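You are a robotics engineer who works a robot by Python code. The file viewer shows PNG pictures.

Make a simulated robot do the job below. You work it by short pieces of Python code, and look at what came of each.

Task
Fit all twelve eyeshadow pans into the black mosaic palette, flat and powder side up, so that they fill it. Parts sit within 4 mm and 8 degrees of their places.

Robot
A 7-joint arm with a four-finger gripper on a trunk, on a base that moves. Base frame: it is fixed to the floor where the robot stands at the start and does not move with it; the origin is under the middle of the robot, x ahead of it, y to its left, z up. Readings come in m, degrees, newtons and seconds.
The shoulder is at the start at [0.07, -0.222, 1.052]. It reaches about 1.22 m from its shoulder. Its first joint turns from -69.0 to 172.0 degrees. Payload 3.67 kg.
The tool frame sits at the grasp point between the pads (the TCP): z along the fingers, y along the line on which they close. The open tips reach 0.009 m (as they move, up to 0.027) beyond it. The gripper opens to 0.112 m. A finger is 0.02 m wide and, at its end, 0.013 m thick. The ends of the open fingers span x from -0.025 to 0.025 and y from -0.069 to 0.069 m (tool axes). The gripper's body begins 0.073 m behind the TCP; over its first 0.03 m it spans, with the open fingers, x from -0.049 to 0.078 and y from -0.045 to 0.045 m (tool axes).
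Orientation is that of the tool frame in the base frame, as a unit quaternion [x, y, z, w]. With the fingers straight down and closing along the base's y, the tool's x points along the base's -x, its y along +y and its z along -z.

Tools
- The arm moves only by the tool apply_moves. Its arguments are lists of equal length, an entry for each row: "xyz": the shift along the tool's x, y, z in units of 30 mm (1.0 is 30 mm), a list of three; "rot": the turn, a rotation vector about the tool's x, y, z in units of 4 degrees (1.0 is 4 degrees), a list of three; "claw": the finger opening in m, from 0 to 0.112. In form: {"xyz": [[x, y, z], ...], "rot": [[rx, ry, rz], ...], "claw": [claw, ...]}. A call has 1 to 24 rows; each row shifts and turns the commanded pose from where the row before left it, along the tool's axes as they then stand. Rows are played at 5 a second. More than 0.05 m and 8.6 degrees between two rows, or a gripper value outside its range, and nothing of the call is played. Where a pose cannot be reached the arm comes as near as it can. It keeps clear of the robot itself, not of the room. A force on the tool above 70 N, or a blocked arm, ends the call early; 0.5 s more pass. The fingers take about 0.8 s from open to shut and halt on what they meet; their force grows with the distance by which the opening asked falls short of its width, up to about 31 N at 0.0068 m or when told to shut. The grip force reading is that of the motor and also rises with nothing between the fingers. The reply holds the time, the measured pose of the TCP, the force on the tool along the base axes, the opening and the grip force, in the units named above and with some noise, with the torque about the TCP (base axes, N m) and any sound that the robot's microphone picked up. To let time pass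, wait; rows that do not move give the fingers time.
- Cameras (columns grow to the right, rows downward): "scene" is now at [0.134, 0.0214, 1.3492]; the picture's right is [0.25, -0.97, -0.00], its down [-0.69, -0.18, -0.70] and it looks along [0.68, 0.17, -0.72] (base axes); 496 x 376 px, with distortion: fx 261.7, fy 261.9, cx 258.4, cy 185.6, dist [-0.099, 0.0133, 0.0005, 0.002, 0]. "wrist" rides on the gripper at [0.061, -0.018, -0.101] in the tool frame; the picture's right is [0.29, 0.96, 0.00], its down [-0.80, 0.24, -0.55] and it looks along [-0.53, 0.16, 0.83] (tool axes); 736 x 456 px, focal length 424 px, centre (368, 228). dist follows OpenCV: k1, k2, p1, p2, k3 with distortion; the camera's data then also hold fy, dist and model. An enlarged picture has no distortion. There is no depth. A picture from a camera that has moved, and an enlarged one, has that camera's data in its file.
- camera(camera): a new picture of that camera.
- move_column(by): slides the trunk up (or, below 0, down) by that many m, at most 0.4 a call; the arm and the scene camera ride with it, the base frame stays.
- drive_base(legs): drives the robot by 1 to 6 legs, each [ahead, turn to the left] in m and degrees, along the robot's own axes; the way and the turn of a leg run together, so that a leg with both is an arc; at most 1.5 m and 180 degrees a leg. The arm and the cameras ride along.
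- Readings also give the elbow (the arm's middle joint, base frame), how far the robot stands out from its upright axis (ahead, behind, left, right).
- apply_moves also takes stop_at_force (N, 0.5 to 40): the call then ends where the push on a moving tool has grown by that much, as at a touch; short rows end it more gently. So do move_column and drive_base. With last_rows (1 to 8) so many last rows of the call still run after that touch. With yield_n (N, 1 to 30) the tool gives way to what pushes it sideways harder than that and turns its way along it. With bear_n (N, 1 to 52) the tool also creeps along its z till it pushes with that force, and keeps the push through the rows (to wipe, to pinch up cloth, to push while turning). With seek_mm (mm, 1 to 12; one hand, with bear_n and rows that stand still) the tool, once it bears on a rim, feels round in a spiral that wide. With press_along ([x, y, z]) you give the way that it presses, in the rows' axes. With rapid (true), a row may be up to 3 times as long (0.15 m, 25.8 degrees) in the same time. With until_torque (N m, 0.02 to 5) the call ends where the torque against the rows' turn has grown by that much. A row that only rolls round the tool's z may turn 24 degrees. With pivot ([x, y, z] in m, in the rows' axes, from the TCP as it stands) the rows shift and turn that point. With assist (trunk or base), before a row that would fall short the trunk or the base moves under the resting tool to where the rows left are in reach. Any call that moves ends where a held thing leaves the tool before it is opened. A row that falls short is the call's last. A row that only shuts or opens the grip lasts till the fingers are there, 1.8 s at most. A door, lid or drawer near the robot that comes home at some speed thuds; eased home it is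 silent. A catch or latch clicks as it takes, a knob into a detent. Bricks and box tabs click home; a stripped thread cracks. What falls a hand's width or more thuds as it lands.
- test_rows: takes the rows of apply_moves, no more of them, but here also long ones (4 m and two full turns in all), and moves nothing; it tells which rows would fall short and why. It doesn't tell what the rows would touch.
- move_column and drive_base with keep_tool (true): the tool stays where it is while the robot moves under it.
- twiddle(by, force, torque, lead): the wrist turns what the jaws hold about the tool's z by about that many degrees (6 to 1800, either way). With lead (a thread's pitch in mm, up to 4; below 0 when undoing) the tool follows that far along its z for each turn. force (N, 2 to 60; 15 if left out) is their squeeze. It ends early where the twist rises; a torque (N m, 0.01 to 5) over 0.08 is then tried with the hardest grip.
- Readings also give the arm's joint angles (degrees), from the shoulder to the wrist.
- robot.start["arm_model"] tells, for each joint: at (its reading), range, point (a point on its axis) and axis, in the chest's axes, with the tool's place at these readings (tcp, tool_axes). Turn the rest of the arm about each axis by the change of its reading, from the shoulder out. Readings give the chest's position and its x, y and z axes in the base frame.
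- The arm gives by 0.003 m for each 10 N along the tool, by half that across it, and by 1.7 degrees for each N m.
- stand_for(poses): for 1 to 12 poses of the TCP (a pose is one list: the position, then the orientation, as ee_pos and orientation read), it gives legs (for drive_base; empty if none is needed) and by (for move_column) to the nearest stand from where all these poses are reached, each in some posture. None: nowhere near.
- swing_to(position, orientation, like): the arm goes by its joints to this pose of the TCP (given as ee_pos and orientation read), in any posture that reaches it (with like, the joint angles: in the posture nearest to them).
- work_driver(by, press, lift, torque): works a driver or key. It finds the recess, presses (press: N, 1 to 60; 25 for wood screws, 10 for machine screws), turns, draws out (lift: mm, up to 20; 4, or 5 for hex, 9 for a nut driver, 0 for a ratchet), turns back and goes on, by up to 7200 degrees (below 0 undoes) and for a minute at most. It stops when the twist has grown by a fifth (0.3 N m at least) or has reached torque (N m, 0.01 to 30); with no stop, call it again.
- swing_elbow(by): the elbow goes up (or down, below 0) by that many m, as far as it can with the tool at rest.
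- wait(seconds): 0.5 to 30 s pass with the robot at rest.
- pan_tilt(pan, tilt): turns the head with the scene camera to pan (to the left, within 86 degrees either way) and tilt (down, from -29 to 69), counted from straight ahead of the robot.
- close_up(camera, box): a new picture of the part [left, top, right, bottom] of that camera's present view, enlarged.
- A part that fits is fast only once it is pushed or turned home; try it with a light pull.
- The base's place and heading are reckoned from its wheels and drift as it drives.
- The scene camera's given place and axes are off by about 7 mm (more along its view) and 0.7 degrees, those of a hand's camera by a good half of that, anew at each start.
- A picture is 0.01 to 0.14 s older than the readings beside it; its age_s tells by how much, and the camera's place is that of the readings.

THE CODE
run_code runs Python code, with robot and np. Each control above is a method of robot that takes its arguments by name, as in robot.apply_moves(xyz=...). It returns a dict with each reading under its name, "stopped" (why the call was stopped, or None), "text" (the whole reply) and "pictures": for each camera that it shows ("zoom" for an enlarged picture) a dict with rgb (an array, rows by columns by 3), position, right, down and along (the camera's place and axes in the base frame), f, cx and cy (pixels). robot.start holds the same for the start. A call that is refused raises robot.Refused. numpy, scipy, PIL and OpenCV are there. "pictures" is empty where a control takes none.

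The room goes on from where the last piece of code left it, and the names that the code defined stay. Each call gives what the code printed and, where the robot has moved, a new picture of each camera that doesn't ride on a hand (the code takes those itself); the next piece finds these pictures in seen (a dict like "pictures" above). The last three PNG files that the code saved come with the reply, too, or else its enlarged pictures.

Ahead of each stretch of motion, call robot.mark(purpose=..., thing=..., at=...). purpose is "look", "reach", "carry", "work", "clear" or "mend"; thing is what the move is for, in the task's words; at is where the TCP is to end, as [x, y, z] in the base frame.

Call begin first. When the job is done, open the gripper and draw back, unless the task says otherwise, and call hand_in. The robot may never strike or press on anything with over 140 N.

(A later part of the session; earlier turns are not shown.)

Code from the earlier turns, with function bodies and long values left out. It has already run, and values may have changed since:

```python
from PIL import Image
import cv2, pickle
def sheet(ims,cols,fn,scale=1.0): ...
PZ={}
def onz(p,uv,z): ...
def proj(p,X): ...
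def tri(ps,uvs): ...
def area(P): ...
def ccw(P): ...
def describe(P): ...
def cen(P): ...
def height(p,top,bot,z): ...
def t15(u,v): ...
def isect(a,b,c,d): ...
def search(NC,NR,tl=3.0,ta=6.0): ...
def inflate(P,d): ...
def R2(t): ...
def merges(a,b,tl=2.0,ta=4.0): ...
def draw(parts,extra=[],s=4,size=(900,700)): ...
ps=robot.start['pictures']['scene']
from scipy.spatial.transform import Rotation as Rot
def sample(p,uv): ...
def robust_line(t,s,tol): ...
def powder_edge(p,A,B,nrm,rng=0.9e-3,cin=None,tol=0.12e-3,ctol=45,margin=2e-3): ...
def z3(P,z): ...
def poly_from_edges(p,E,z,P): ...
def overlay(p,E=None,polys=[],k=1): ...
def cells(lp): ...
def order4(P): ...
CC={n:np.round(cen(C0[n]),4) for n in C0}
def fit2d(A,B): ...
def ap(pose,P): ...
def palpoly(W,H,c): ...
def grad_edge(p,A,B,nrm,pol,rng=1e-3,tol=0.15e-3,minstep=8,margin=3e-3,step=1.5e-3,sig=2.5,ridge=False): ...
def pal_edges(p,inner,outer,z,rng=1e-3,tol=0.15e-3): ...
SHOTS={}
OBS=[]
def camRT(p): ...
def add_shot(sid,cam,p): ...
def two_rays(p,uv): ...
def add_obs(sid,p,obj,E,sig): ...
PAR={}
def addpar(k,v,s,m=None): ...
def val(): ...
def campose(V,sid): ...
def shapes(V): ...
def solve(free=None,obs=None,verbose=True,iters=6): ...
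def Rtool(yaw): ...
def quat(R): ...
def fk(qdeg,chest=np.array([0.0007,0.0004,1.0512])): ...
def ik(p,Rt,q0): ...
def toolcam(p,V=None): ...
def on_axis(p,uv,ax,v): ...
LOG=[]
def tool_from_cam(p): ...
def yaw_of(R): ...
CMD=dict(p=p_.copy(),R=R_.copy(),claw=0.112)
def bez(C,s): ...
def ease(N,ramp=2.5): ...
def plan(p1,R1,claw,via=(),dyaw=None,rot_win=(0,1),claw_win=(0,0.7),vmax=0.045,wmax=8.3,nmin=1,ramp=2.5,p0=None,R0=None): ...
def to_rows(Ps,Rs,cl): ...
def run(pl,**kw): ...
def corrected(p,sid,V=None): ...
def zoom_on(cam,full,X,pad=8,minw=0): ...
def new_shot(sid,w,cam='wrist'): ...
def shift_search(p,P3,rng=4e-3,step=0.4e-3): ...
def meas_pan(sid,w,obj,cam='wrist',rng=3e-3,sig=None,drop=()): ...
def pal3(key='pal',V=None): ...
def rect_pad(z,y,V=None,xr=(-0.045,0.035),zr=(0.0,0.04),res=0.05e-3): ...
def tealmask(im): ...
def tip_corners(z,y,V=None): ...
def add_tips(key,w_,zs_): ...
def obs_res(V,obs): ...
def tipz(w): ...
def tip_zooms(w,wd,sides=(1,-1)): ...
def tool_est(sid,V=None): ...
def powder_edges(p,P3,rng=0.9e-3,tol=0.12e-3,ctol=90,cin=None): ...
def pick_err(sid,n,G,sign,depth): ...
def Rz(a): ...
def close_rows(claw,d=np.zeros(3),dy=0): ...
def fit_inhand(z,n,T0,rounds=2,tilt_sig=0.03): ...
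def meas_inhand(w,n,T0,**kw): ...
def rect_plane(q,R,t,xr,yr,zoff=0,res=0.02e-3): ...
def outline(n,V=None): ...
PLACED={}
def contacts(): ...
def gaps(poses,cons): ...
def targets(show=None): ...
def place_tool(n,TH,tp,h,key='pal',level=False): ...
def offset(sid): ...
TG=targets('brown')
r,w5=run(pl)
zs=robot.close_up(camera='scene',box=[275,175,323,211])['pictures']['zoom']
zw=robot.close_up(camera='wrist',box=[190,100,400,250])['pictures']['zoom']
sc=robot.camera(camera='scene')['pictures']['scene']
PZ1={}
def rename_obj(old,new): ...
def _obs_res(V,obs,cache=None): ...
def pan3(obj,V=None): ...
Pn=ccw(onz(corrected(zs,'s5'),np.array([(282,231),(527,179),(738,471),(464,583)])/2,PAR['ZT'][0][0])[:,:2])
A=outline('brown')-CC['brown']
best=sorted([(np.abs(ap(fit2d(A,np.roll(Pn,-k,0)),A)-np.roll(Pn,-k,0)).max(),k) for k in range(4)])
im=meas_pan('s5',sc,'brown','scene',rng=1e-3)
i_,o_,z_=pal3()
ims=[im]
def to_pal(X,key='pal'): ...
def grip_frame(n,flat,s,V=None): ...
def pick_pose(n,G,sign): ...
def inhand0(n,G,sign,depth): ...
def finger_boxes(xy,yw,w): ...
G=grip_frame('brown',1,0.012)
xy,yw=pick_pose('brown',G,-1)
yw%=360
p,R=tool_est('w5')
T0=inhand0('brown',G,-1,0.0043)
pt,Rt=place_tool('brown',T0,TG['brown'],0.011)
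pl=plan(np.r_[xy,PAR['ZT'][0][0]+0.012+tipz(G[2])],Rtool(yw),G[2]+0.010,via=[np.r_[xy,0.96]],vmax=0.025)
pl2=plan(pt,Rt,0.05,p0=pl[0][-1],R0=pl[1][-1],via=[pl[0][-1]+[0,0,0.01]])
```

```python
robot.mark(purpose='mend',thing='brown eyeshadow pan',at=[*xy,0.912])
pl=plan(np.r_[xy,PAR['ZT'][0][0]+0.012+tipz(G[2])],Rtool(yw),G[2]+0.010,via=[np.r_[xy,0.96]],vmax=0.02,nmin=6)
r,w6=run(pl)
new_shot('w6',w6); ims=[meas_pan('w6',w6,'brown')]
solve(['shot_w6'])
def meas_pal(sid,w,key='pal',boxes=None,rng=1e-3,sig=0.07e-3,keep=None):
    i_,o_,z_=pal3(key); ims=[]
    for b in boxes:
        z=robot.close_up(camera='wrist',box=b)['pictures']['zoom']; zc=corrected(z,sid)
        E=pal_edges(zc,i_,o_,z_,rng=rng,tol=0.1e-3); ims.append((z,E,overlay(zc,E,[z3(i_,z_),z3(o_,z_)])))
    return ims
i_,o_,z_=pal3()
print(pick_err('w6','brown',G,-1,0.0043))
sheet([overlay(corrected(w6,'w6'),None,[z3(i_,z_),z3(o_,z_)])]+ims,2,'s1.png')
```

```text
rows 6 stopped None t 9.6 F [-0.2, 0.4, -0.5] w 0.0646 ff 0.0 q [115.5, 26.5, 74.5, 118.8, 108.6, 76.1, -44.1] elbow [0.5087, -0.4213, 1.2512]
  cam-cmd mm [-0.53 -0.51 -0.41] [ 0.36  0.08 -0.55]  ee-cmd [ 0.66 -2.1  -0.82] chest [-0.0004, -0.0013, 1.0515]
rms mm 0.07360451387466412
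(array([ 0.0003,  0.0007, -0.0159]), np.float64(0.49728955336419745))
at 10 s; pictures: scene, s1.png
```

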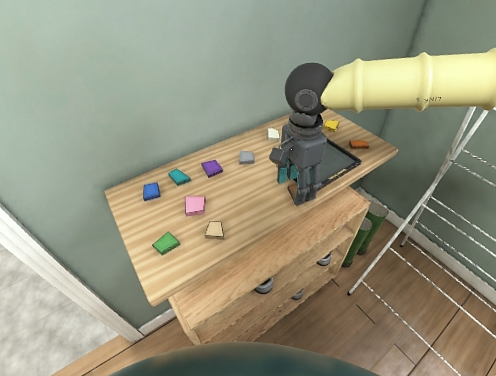

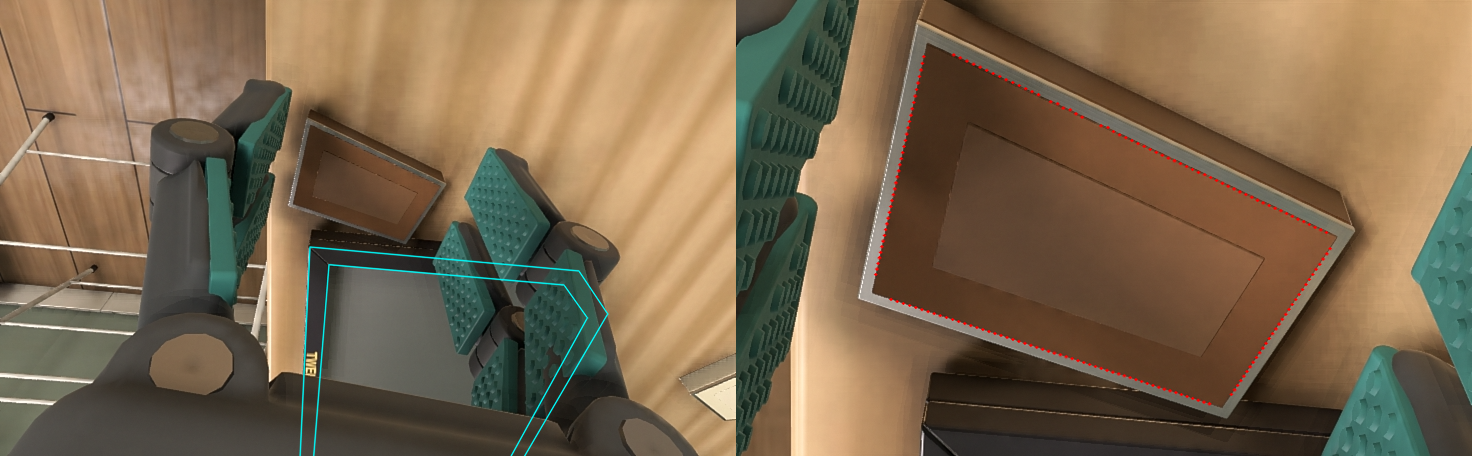

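```python
res=meas_pal('w6',w6,boxes=[[295,222,440,312],[280,300,410,385]])
for z,E,im in res: print({k:len(v) for k,v in E.items()})
ZP6=res
d,dy=pick_err('w6','brown',G,-1,0.0043)
pl=plan(CMD['p']+d,Rz(dy)@CMD['R'],CMD['claw'],vmax=0.006,ramp=2)
r,w7=run(pl,stop_at_force=6)
new_shot('w7',w7); meas_pan('w7',w7,'brown'); solve(['shot_w7'])
d,dy=pick_err('w7','brown',G,-1,0.0043); print(d*1000,dy)
BOXP=[380,120,600,360]; A7=robot.close_up(camera='wrist',box=BOXP)['pictures']['zoom']
if r['stopped'] is None and np.abs(d).max()<0.0012:
    r,w8=run(close_rows(G[2]-0.007,d,dy))
    T0=inhand0('brown',G,-1,0.0043); TH,im,zh=meas_inhand(w8,'brown',T0)
    A8=robot.close_up(camera='wrist',box=BOXP)['pictures']['zoom']
    sheet([res[0][2],res[1][2],A7['rgb'],A8['rgb'],im,w8['rgb']],2,'s1.png')
```

```text
{('in', 0, 'hl'): 17, ('in', 4, 'sil'): 29, ('out', 0, 'sil'): 23, ('out', 4, 'hl'): 31}
{('in', 0, 'hl'): 36, ('out', 0, 'sil'): 34}
rows 4 stopped None t 10.8 F [0.3, 0.0, -0.3] w 0.0646 ff 0.1 q [114.6, 26.3, 73.7, 119.0, 107.3, 75.2, -44.2] elbow [0.5115, -0.4214, 1.2446]
  cam-cmd mm [ 0.54  0.06 -0.41] [ 0.39  0.13 -0.5 ]  ee-cmd [ 1.5  -1.88 -0.37] chest [-0.0004, -0.0013, 1.0515]
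rms mm 0.07293455125336314
[-0.5674  0.6052 -0.467 ] -0.006742075423062488
rows 2 stopped None t 12.1 F [-0.1, 0.1, 1.3] w 0.0549 ff 30.3 q [114.7, 26.0, 73.6, 119.0, 107.3, 75.4, -44.0] elbow [0.5143, -0.418, 1.2451]
  cam-cmd mm [ 0.7  -0.84 -0.51] [-0.04  0.03 -0.44]  ee-cmd [ 2.07 -1.88  0.2 ] chest [-0.0004, -0.0013, 1.0515]
in hand: turn [-0.12 -0.11  0.1 ] shift [0.18 0.21 0.26] sd [0.25 0.19 0.13] [0.09 0.03 0.16] res [-0.06  0.05  0.01 -0.01  0.04 -0.05  0.02 -0.02] {0: 52, 1: 32, 2: 55, 3: 31}
at 12 s; pictures: scene, s1.png
```

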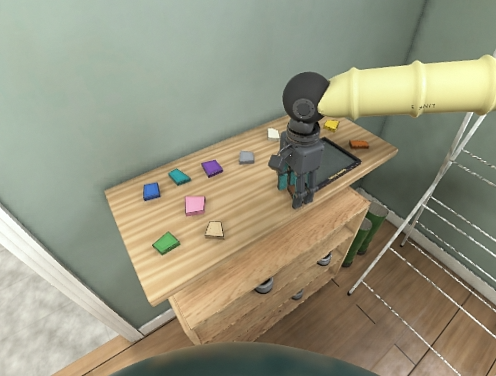

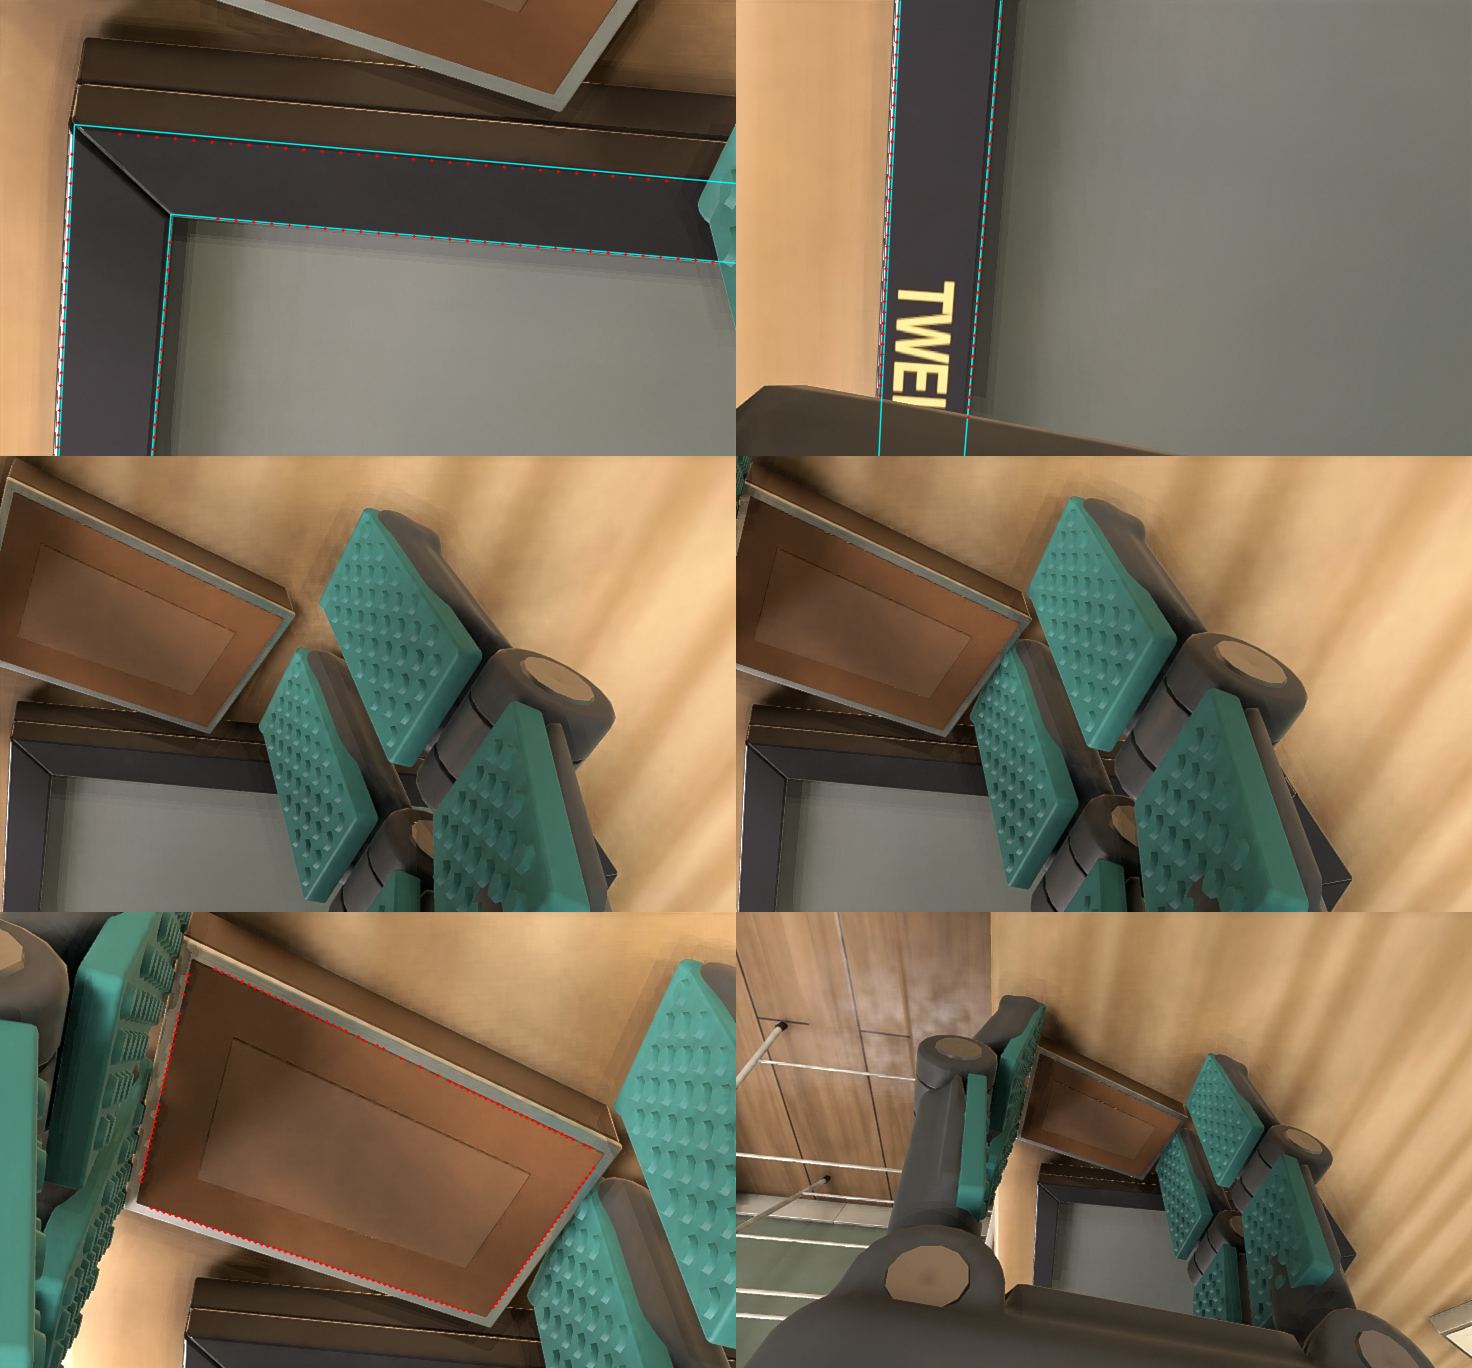

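```python
for A_,w_ in((A7,0.0648),(A8,0.0549)):
    o,rays,im=tip_corners(A_,w_/2-0.0002); print(np.round(np.array(o)*1000,2).tolist(),tipz(w_))
robot.mark(purpose='mend',thing='brown eyeshadow pan',at=(CMD['p']+[0,0,0.004]).tolist())
r,w9=run(plan(CMD['p']+[0,0,0.004],CMD['R'],CMD['claw'],nmin=2,ramp=1))
TH9,im,zh=meas_inhand(w9,'brown',TH)
r=robot.wait(seconds=1.5); print(r['contact_force'],r['gripper_width'],r['finger_force'])
w10=robot.camera(camera='wrist')['pictures']['wrist']
TH10,im2,zh=meas_inhand(w10,'brown',TH)
sheet([im,im2],2,'s1.png')
```

```text
[[-25.95, 32.2, 24.9], [4.95, 32.2, 24.05]] 0.024175089841800942
[[-25.0, 27.25, 25.7], [3.45, 27.25, 26.95]] 0.025572357610991883
rows 2 stopped None t 12.8 F [0.3, 0.1, 0.8] w 0.0549 ff 30.2 q [114.9, 26.1, 73.7, 118.9, 107.6, 75.6, -44.2] elbow [0.5142, -0.4188, 1.2476]
  cam-cmd mm [ 0.79 -2.83 -0.19] [-0.06  0.03 -0.49]  ee-cmd [ 1.47 -2.58  0.  ] chest [-0.0004, -0.0013, 1.0515]
in hand: turn [0.05 0.06 0.02] shift [ 0.03  0.   -0.05] sd [0.24 0.19 0.12] [0.09 0.03 0.16] res [-0.06  0.05  0.02 -0.01  0.04 -0.05  0.02 -0.02] {0: 52, 1: 32, 2: 55, 3: 31}
[0.8, 1.4, -0.6] 0.0549 30.4
in hand: turn [0.03 0.04 0.01] shift [ 0.02  0.   -0.03] sd [0.24 0.19 0.12] [0.09 0.03 0.16] res [-0.06  0.05  0.02 -0.01  0.04 -0.05  0.02 -0.02] {0: 51, 1: 34, 2: 55, 3: 31}
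at 14 s; pictures: scene, s1.png
```

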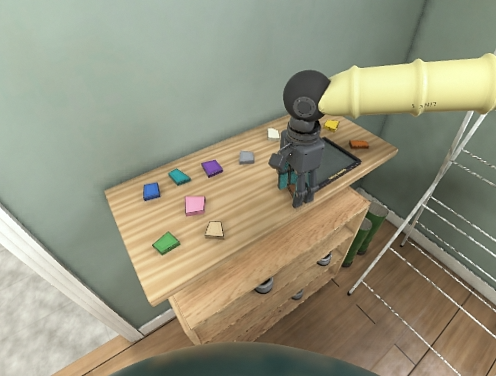

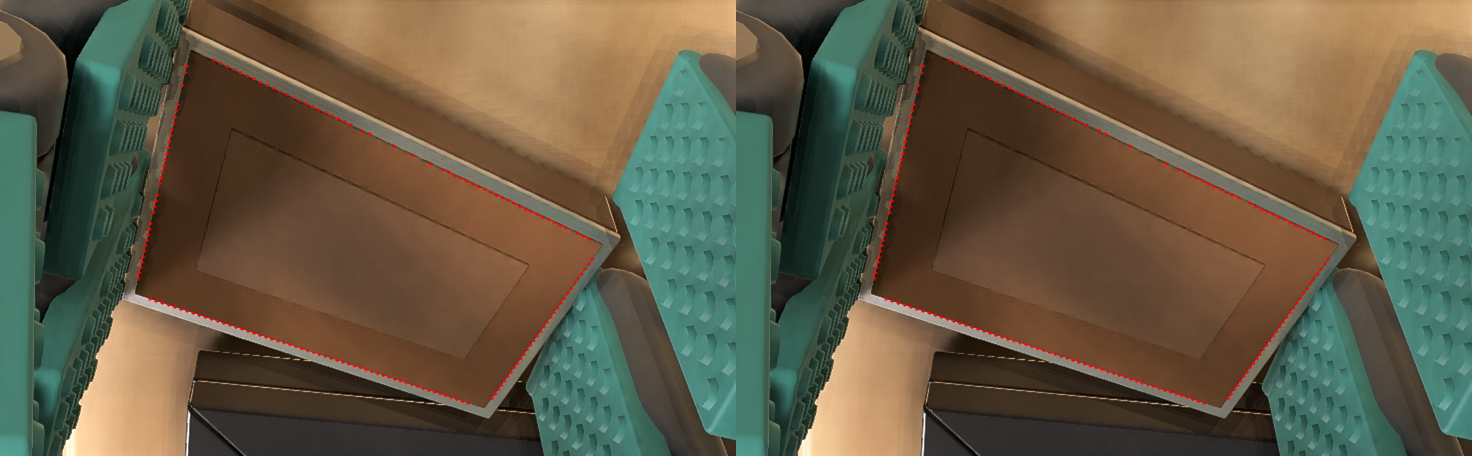

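```python
TH=TH10
TG=targets(); pt,Rt=place_tool('brown',TH,TG['brown'],0.012)
op,oR=offset('w7'); op=op-d*0  # actual minus commanded, measured at the grip
p7,R7=tool_est('w7'); op=p7-LOG[-3]['cmd']['p']; oR=R7@LOG[-3]['cmd']['R'].T; print(op*1000,Rot.from_matrix(oR).as_rotvec(degrees=True))
robot.mark(purpose='carry',thing='brown eyeshadow pan',at=(pt-[0,0,0.012]).tolist())
pl=plan(pt-op,Rtool(yaw_of(oR.T@Rt)),CMD['claw'],via=[CMD['p']+[0,0,0.035],CMD['p']+[0,0,0.025],pt+[0,0,0.012]],rot_win=(0.22,0.97),vmax=0.010,wmax=7.5)
print(np.round((np.array(pl[0])-CMD['p'])*1000,1).tolist(),[round(yaw_of(R)) for R in pl[1]])
r,w11=run(pl)
TH11,im,zh=meas_inhand(w11,'brown',TH)
def new_shot(sid,w,cam='wrist'):
    add_shot(sid,cam,w)
    if cam=='wrist': SHOTS[sid]['tcp']=tool_from_cam(w)[0]; addpar('shot_'+sid,np.zeros(6),[0.0015,0.0015,0.002]+[0.0009]*3)
    else: addpar('shot_'+sid,np.zeros(6),[0.0015]*3+[0.0009]*3)
for k in PAR:
    if k.startswith('shot_'): PAR[k][2]=np.array([0.0015,0.0015,0.002]+[0.0009]*3)
new_shot('w11',w11); i_,o_,z_=pal3()
Image.fromarray(overlay(corrected(w11,'w11'),None,[z3(i_,z_),z3(o_,z_)],k=2)).save('s1.png')
```

```text
[ 0.3613 -1.4466  0.1368] [ 0.3569  0.1279 -0.491 ]
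[[0.0, -0.0, 3.0], [0.2, -0.1, 10.7], [1.8, -1.8, 19.8], [3.7, -3.6, 22.5], [5.8, -5.6, 24.0], [8.4, -8.0, 25.0], [11.4, -10.9, 25.6], [14.9, -14.3, 25.9], [18.9, -18.0, 25.9], [23.2, -22.1, 25.7], [27.7, -26.4, 25.2], [32.3, -30.8, 24.6], [37.0, -35.2, 23.9], [41.4, -39.4, 22.9], [45.5, -43.2, 21.8], [49.1, -46.5, 20.5], [51.8, -49.0, 18.9], [53.5, -50.4, 17.0], [53.9, -50.6, 15.2]] [132, 132, 134, 141, 148, 155, 163, 170, 177, -176, -168, -161, -154, -147, -140, -132, -125, -119, -117]
rows 19 stopped None t 18.4 F [-0.5, 0.6, -0.2] w 0.0549 ff 30.5 q [106.6, 32.6, 82.9, 114.7, 103.6, 85.9, -161.5] elbow [0.5099, -0.4705, 1.1765]
  cam-cmd mm [-0.12 -2.61  1.12] [-0.02  0.15 -0.31]  ee-cmd [ 0.37 -1.57 -0.83] chest [-0.0003, -0.0008, 1.0515]
in hand: turn [0.6  0.04 0.15] shift [ 0.16  0.05 -0.23] sd [0.24 0.19 0.12] [0.09 0.03 0.16] res [ 0.01 -0.01 -0.02  0.02 -0.01  0.    0.01 -0.01] {0: 58, 1: 34, 2: 55, 3: 31}
at 18 s; pictures: scene, s1.png
```

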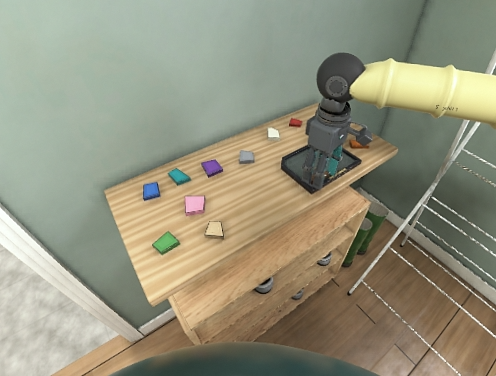

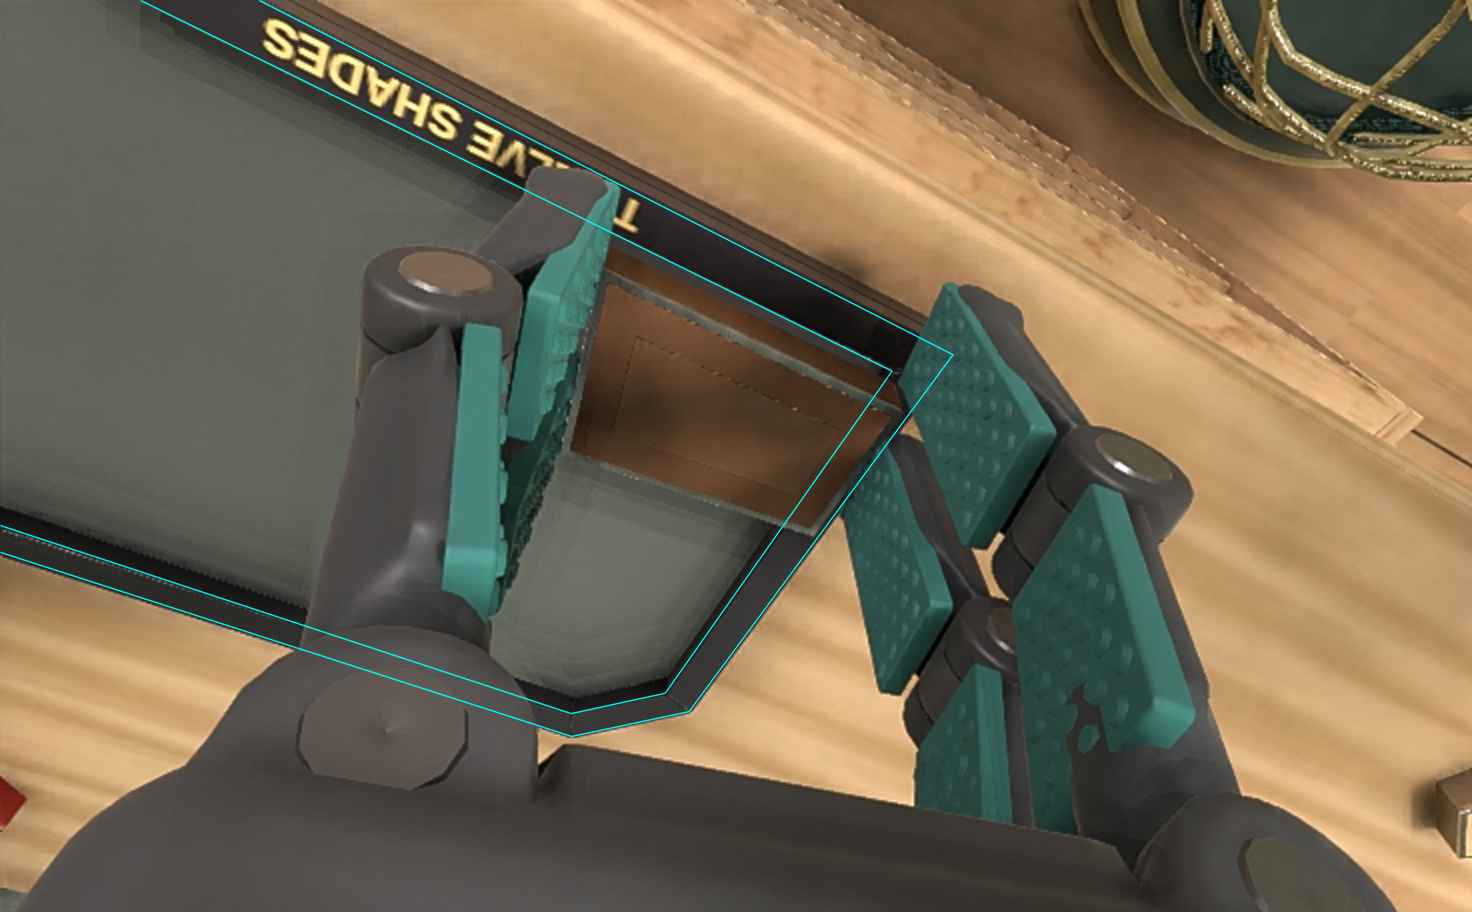

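```python
BODY=np.array([(0,440),(40,405),(105,375),(125,338),(160,314),(205,308),(245,322),(268,350),(272,370),(285,368),(565,418),(590,398),(625,392),(665,405),(700,440),(712,456),(0,456)],np.int32)
def occ_mask(w,wd,held=None,extra=[]):
    q=toolcam(w); M=np.zeros((456,736),np.uint8); cv2.fillPoly(M,[BODY],1); tz=tipz(wd); h=wd/2; H=[]
    box=lambda xs,ys,zs:[(x,y,z) for x in xs for y in ys for z in zs]
    for s in(1,-1):
        for xs in((0.004,0.026),(-0.026,-0.004)):
            H.append(box(xs,(s*(h-0.0005),s*(h+0.0135)),(tz,tz-0.04)))
            H.append(box(xs,(s*(h+0.001),s*(h+0.021)),(tz-0.036,tz-0.054))+box(xs,(s*0.014,s*0.035),(-0.066,)))
    if held is not None:
        n,T=held; P=outline(n)-CC[n]; H.append(np.vstack([z3(P,0),z3(P,-0.01)])@T[0].T+T[1])
    for X in H: cv2.fillConvexPoly(M,cv2.convexHull(np.round(proj(q,np.array(X))).astype(np.int32)),1)
    for uv in extra: cv2.fillConvexPoly(M,cv2.convexHull(np.round(uv).astype(np.int32)),1)
    return cv2.dilate(M,np.ones((5,5),np.uint8))
def visible(M,uv):
    u=np.round(uv).astype(int); ok=(u[:,0]>2)&(u[:,0]<733)&(u[:,1]>2)&(u[:,1]<453); ok[ok]=M[u[ok,1],u[ok,0]]==0; return ok
def tofull(z,w,uv): return (uv-[z['cx'],z['cy']])/z['f']*w['f']+[w['cx'],w['cy']]
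def cover(uv,bw=184,bh=114,maxn=8):
    boxes=[]; uv=uv.copy()
    while len(uv)>10 and len(boxes)<maxn:
        best=None
        for l in list(range(0,736-bw,20))+[736-bw]:
            for t in list(range(0,456-bh,14))+[456-bh]:
                m=(uv[:,0]>l+5)&(uv[:,0]<l+bw-5)&(uv[:,1]>t+5)&(uv[:,1]<t+bh-5)
                if best is None or m.sum()>best[0].sum(): best=(m,[l,t,l+bw,t+bh])
        if best[0].sum()<10: break
        boxes.append(best[1]); uv=uv[~best[0]]
    return boxes
def rim_list(cam,key='pal'):
    i_,o_,z_=pal3(key); out=[]
    for kind,P in (('in',i_),('out',o_)):
        P3=z3(P,z_)
        for i in range(5):
            A,B=P3[i],P3[(i+1)%5]; nr=np.cross(B-A,[0,0,1.]); nr/=np.linalg.norm(nr); nr=-nr if kind=='in' else nr
            s=(cam-A)@nr
            if s<0.001: out.append(((kind,i,'sil'),A,B,nr,1))
            elif kind=='in' and s>0.03: out.append(((kind,i,'hl'),A,B,nr,-1))
    return out
def runs(ok):
    d=np.diff(np.r_[0,ok.astype(int),0]); return list(zip(np.nonzero(d==1)[0],np.nonzero(d==-1)[0]-1))
def meas_rim(sid,w,M,key='pal',rng=1.2e-3,sig=0.07e-3,kinds=('sil','hl'),Z=None,maxn=8):
    wc=corrected(w,sid); segs=[]
    for k,A,B,nr,pol in rim_list(wc['position'],key):
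        if k[2] not in kinds: continue
        L=np.linalg.norm(B-A); X=A+np.arange(0.001,L-0.001,0.001)[:,None]*(B-A)/L
        ok=visible(M,proj(wc,X+nr*0.001))&visible(M,proj(wc,X-nr*0.001)); segs.append((k,X,ok,nr,pol))
    if Z is None: Z=[robot.close_up(camera='wrist',box=b)['pictures']['zoom'] for b in cover(np.vstack([proj(wc,X[ok]) for k,X,ok,nr,pol in segs]),maxn=maxn)]
    pts=[]
    for z in Z:
        zc=corrected(z,sid)
        for k,X,ok,nr,pol in segs:
            uv=proj(zc,X); ins=ok&(uv[:,0]>15)&(uv[:,0]<721)&(uv[:,1]>15)&(uv[:,1]<441)
            for a,b in runs(ins):
                if b-a<9: continue
                e=grad_edge(zc,X[a],X[b],nr,pol,rng,0.08e-3,minstep=5,margin=0.6e-3,step=0.8e-3,sig=2.0)
                if e is not None and len(e)>=max(8,0.4*(b-a)/0.8):
                    add_obs(sid,z,key,{k:e},sig*(1 if k[2]=='sil' else 1.6)); pts.append(tofull(z,w,e)); ok[a:b+1]=False
    return pts,Z
M=occ_mask(w11,0.0549,('brown',TH11))
PAR['bias'][2]=np.array([0.1,0.05,0.25])
for o in OBS:
    if o['obj'].startswith('pal') and o['edge'][2]=='hl' and SHOTS[o['shot']]['cam']=='scene': o['sig']=0.3e-3
pts,Z11=meas_rim('w11',w11,M,rng=1.5e-3)
n0=len(OBS); meas_rim('w6',w6,occ_mask(w6,0.0648),Z=[z for z,_,_ in ZP6]); print([o['edge'] for o in OBS[n0:]])
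SD=solve()
for k in ('dp','ZT','rimdz','palgeo','pal','bias','wrist','shot_w11'): print(k,PAR[k][0],'+-',SD[k])
print(PAR['lay'][0][:3],[o['edge'] for o in OBS if o['shot']=='w11'])
def show(w,sid,M,pts,polys=[],fn='s1.png'):
    q=corrected(w,sid); q['rgb']=(w['rgb']*(1-0.35*M[...,None])).astype(np.uint8); Image.fromarray(overlay(q,pts,polys,k=2)).save(fn)
show(w11,'w11',M,pts)
sheet([z['rgb'] for z in Z11[:6]],2,'s2.png')
```

```text
[('in', 4, 'sil')]
rms mm 0.07348420979955021
dp [2.2135] +- [0.1657]
ZT [0.8909] +- [0.0007]
rimdz [0.0021] +- [0.0003]
palgeo [173.057  120.9482  18.3143   8.4375] +- [0.3032 0.2434 0.1301 0.1912]
pal [ 0.699   0.0021 -0.6748] +- [0.0006 0.0004 0.0011]
bias [-0.0748  0.0086 -0.0754] +- [0.0138 0.0494 0.178 ]
wrist [ 0.0027  0.0015 -0.0004 -0.0014 -0.0016 -0.0062] +- [0.0006 0.0008 0.0006 0.0002 0.0003 0.0006]
shot_w11 [ 0.0001  0.0015 -0.0016  0.0004  0.0005 -0.0009] +- [0.0013 0.0013 0.0012 0.0005 0.0005 0.0004]
[173.3291 121.1909  18.0269] [('in', 4, 'hl'), ('out', 3, 'sil'), ('out', 4, 'sil'), ('in', 2, 'hl'), ('out', 2, 'sil'), ('in', 0, 'sil'), ('in', 0, 'sil')]
at 18 s; pictures: s1.png, s2.png
```

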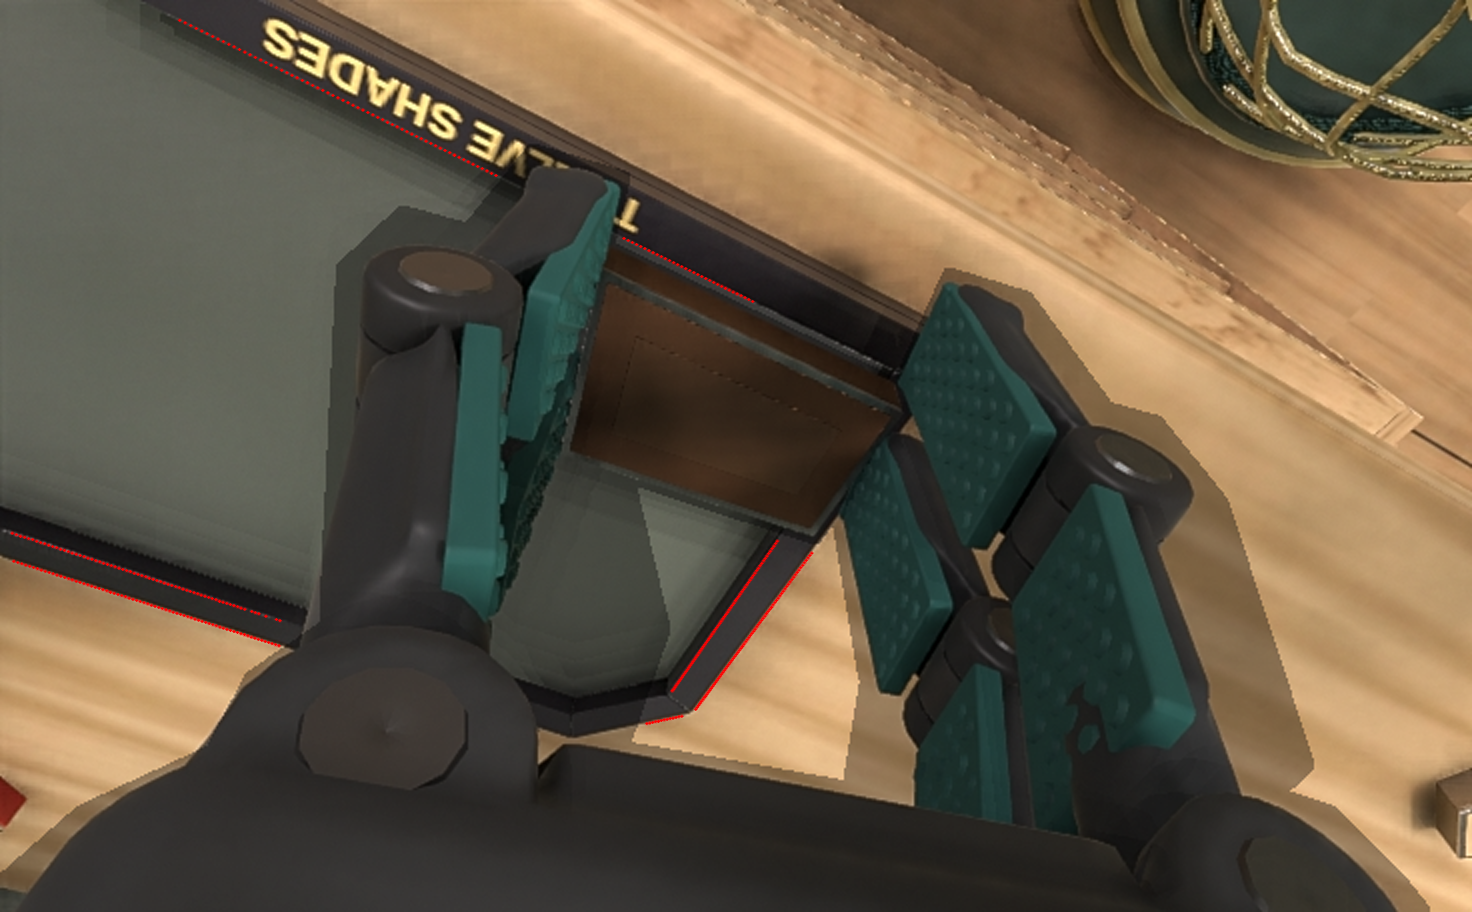

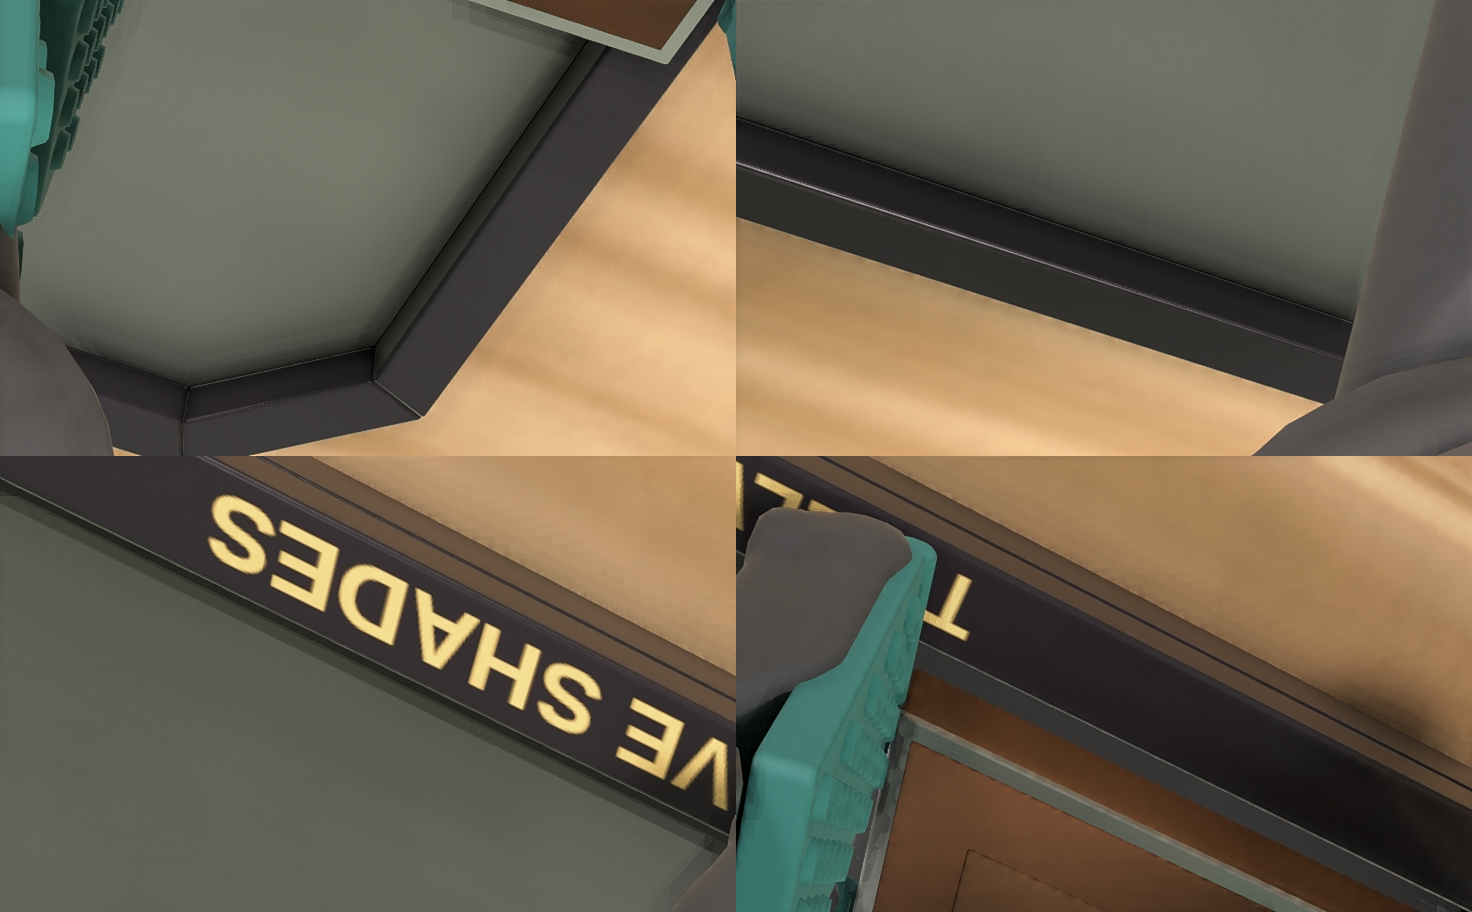

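```python
zc=corrected(Z11[0],'w11'); zr=PAR['ZT'][0][0]+PAR['rimdz'][0][0]
print('floor depth',height(zc,np.array([374,381.]),np.array([375,347.]),zr),height(zc,np.array([185,422.]),np.array([188,388.]),zr))
def held_state(sid,n,TH,tp=None,verbose=True):
    p,R=tool_est(sid); V=val(); Rw=R@TH[0]; X=p+R@TH[1]; pal=V['pal']
    pose=np.r_[to_pal(X[:2]),(np.arctan2(Rw[1,0],Rw[0,0])-pal[2]+np.pi)%(2*np.pi)-np.pi]; h=X[2]-V['ZT'][0]-V['floordz'][0]
    tilt=np.degrees(Rw[:2,2])
    if verbose:
        cons=[c for c in contacts() if c[0]==n and (c[2]=='wall' or c[2] in PLACED)]; d=dict(PLACED); d[n]=pose; g=gaps(d,cons)*1000
        print('held: height %.2f'%(h*1000),'tilt',tilt.round(2),'tips over rim at seat %.2f'%((p[2]+R[2,2]*tipz(LOG[-1]['r']['gripper_width'])-h-V['ZT'][0]-V['rimdz'][0])*1000),'off',None if tp is None else ((pose-tp)*[1000,1000,57.296]).round(2),'gaps',[(c[2],v.round(2).tolist()) for c,v in zip(cons,g)])
    return pose,h,X,tilt
def correct(sid,n,TH,tp,h,level=0.0):
    """commanded pose that brings the pan to tp at height h"""
    pose,h0,X,tilt=held_state(sid,n,TH,tp,False); pal=PAR['pal'][0]; p,R=tool_est(sid)
    dR=Rz(np.degrees(tp[2]-pose[2]))
    if level: t=np.radians(tilt)*level; dR=dR@Rot.from_rotvec([t[1],-t[0],0]).as_matrix()
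    Xt=np.r_[ap(pal,tp[None,:2])[0],X[2]+h-h0]; pn=Xt+dR@(p-X)
    return CMD['p']+pn-p,dR@CMD['R']
TG=targets('brown'); held_state('w11','brown',TH11,TG['brown'])
```

```text
floor depth (np.float64(0.0055), np.float64(1.7086247704676953)) (np.float64(0.005399999999999999), np.float64(3.5018606256326454))
planned gaps brown [('wall', [0.62, 0.64]), ('wall', [0.75, 0.75]), ('red', [0.84, 0.84]), ('orange', [1.04, 1.04]), ('pink', [1.05, 1.05])] min all 0.6
held: height 12.11 tilt [-0.23  0.22] tips over rim at seat 0.78 off [ 0.84 -0.67 -0.05] gaps [('wall', [-0.03, -0.06]), ('wall', [1.6, 1.58])]
at 18 s; pictures: none, as the robot has not moved
```

```python
addpar('floordz',[0.0067],0.0003)
SID=[11]
def look(w,held=None,verbose=True,rng=1.2e-3,maxn=6):
    """new wrist shot over the palette: rim and seated pans"""
    SID[0]+=1; sid='w%d'%SID[0]; new_shot(sid,w); wd=LOG[-1]['r']['gripper_width']
    # start from the last solved shot, moved by the commands since
    if LAST.get('sid') is not None and np.linalg.norm(CMD['p']-LAST['cmd']['p'])<0.03:
        p,R=tool_est(LAST['sid']); p=p+CMD['p']-LAST['cmd']['p']; R=CMD['R']@LAST['cmd']['R'].T@R; p0,R0=tool_est(sid)
        x=np.r_[Rot.from_matrix(R@R0.T).as_rotvec(),p-p0]; PAR['shot_'+sid][0]=x.copy(); PAR['shot_'+sid][1]=x*0.8; PAR['shot_'+sid][2]=np.array([0.0015]*3+[0.0005]*3)
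    M=occ_mask(w,wd,held); pts=[]
    for rnd in range(2):
        OBS[:]=[o for o in OBS if o['shot']!=sid]; wc=corrected(w,sid); pts=[]
        zt=PAR['ZT'][0][0]+PAR['floordz'][0][0]
        ex=[proj(wc,np.vstack([z3(P,zt),z3(P,zt-0.0055)])) for P in [ap(PAR[n+'@in'][0],inflate(outline(n)-CC[n],0.001)) for n in PLACED]]
        M2=occ_mask(w,wd,held,ex)
        if rnd==0: Z=None; ZN={}
        for n in PLACED:
            P3=pan3(n+'@in'); uv=proj(wc,np.vstack([P3[i]+np.linspace(0,1,20)[:,None]*(P3[(i+1)%len(P3)]-P3[i]) for i in range(len(P3))])); vis=visible(M,uv)
            if vis.sum()<14 or ((P3-wc['position'])@wc['along']).min()<0.05: continue
            if n not in ZN:
                l,t=np.maximum(uv[vis].min(0)-14,0); r_,b=np.minimum(uv[vis].max(0)+14,[736,456]); ZN[n]=robot.close_up(camera='wrist',box=[int(l),int(t),int(r_),int(b)])['pictures']['zoom']
            z=ZN[n]; zc=corrected(z,sid); c=P3.mean(0); q=proj(wc,c+0.8*(onz(wc,uv,P3[0,2])-c)); okc=visible(M,q)
            if okc.sum()<5: continue
            cin=np.nanmedian(sample(w,q[okc]),0); E={}
            for i in range(len(P3)):
                A,B=P3[i],P3[(i+1)%len(P3)]; L=np.linalg.norm(B-A); nr=np.cross(B-A,[0,0,1.])/L; X=A+np.arange(0.001,L-0.001,0.001)[:,None]*(B-A)/L
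                rr=runs(visible(M,proj(wc,X))&visible(M,proj(wc,X-0.0015*nr)))
                if not rr: continue
                a,b=max(rr,key=lambda r:r[1]-r[0])
                if b-a<9: continue
                e=powder_edge(zc,X[a],X[b],nr,1.3e-3 if rnd==0 else 0.5e-3,cin,0.08e-3,75,margin=0.8e-3)
                if e is not None and len(e)>=max(8,0.4*(b-a)/0.8): E[i]=e; pts.append(tofull(z,w,e))
            add_obs(sid,z,n+'@in',E,0.06e-3)
        p2,Z=meas_rim(sid,w,M2,rng=rng if rnd==0 else 0.6e-3,Z=Z,maxn=maxn); pts+=p2
        mine=[o for o in OBS if o['shot']==sid]; free=['shot_'+sid]+[n+'@in' for n in PLACED]
        SD=solve(free,[o for o in OBS if o['shot']==sid or '@in' in o['obj']],verbose=False,iters=5)
    r=obs_res(val(),mine); print(sid,'edges',len(mine),'rms %.3f'%(np.sqrt((r**2).mean())*1000),'big',[(o['obj'],o['edge'],np.round(x*1000,2).tolist()) for o,x in zip(mine,r) if np.abs(x).max()>0.25e-3],'shot',np.round(PAR['shot_'+sid][0]*1000,1))
    LAST.update(sid=sid,cmd=dict(CMD),M=M,pts=pts,w=w); sync(); return sid
def sync():
    pal=PAR['pal'][0]
    for n in PLACED: po=PAR[n+'@in'][0]; PLACED[n]=np.r_[to_pal(po[:2]),(po[2]-pal[2]+np.pi)%(2*np.pi)-np.pi]
LAST=dict(sid='w11',cmd=dict(CMD))
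tp=TG['brown']
p1,R1=correct('w11','brown',TH11,tp,0.007)
r,w=run(plan(p1,R1,CMD['claw'],vmax=0.004,nmin=2,ramp=1),stop_at_force=4)
TH,im,zh=meas_inhand(w,'brown',TH11)
sid=look(w,('brown',TH)); held_state(sid,'brown',TH,tp)
show(w,sid,LAST['M'],LAST['pts'])
```

```text
rows 2 stopped None t 19.1 F [0.3, -0.5, 0.3] w 0.0549 ff 29.7 q [106.3, 32.5, 82.6, 114.8, 103.2, 85.6, -161.3] elbow [0.5108, -0.4684, 1.176]
  cam-cmd mm [-0.34 -0.97 -0.01] [ 0.04  0.19 -0.46]  ee-cmd [-0.2  -0.71 -1.61] chest [-0.0003, -0.0008, 1.0515]
in hand: turn [ 0.02 -0.09  0.05] shift [ 0.16  0.15 -0.14] sd [0.23 0.19 0.12] [0.09 0.03 0.16] res [ 0.01 -0.01 -0.02  0.02 -0.01  0.    0.01 -0.01] {0: 56, 1: 29, 2: 55, 3: 31}
w12 edges 6 rms 0.064 big [] shot [-1.2  0.5  1.1  0.7 -0.9  0.3]
held: height 7.20 tilt [-0.31  0.16] tips over rim at seat 0.35 off [-0.21  0.08 -0.05] gaps [('wall', [0.73, 0.69]), ('wall', [0.55, 0.53])]
at 19 s; pictures: scene, s1.png
```

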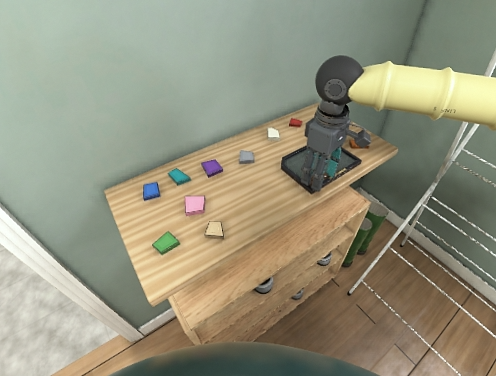

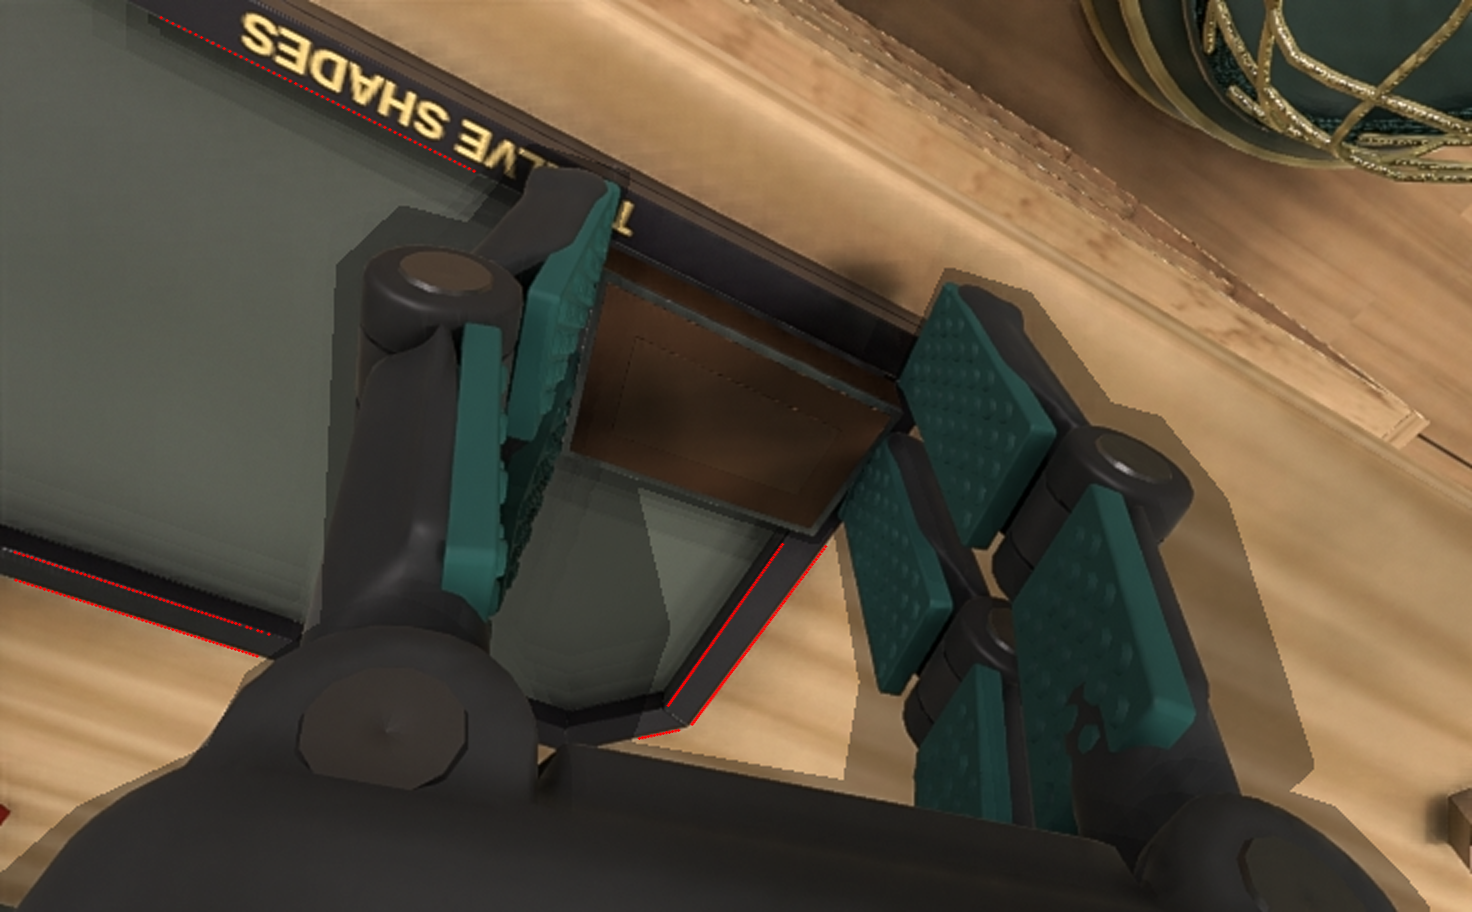

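```python
p1,R1=correct(sid,'brown',TH,tp,0.0002)
r,w=run(plan(p1,R1,CMD['claw'],vmax=0.003,nmin=3,ramp=1),stop_at_force=4)
TH,im,zh=meas_inhand(w,'brown',TH)
sid=look(w,('brown',TH)); held_state(sid,'brown',TH,tp)
```

```text
rows 3 stopped stopped in row 3: the force on the tool changed by as much as was asked; the commanded pose now lies on the row's line, as far along as the tool got t 20.4 F [0.0, -1.1, 1.6] w 0.0549 ff 30.0 q [105.5, 32.5, 82.9, 114.9, 102.4, 85.8, -161.1] elbow [0.5123, -0.4711, 1.1699]
  cam-cmd mm [ 0.21 -1.3   2.11] [-0.14  0.07 -0.56]  ee-cmd [ 1.58 -1.72  1.38] chest [0.0016, -0.0009, 1.0501]
in hand: turn [-0.26  0.   -0.16] shift [ 0.03 -0.05 -0.03] sd [0.27 0.19 0.14] [0.09 0.03 0.15] res [ 0.    0.    0.01 -0.01 -0.    0.   -0.01  0.01] {0: 59, 1: 25, 2: 55, 3: 31}
w13 edges 3 rms 0.093 big [] shot [ 1.8  2.2  2.2  0.2 -0.  -1. ]
held: height 1.07 tilt [-0.1   0.05] tips over rim at seat 0.32 off [-0.22  0.4   0.13] gaps [('wall', [0.97, 1.1]), ('wall', [0.49, 0.56])]
at 20 s; pictures: scene, 133_zoom.png, 134_zoom.png, 135_zoom.png
```

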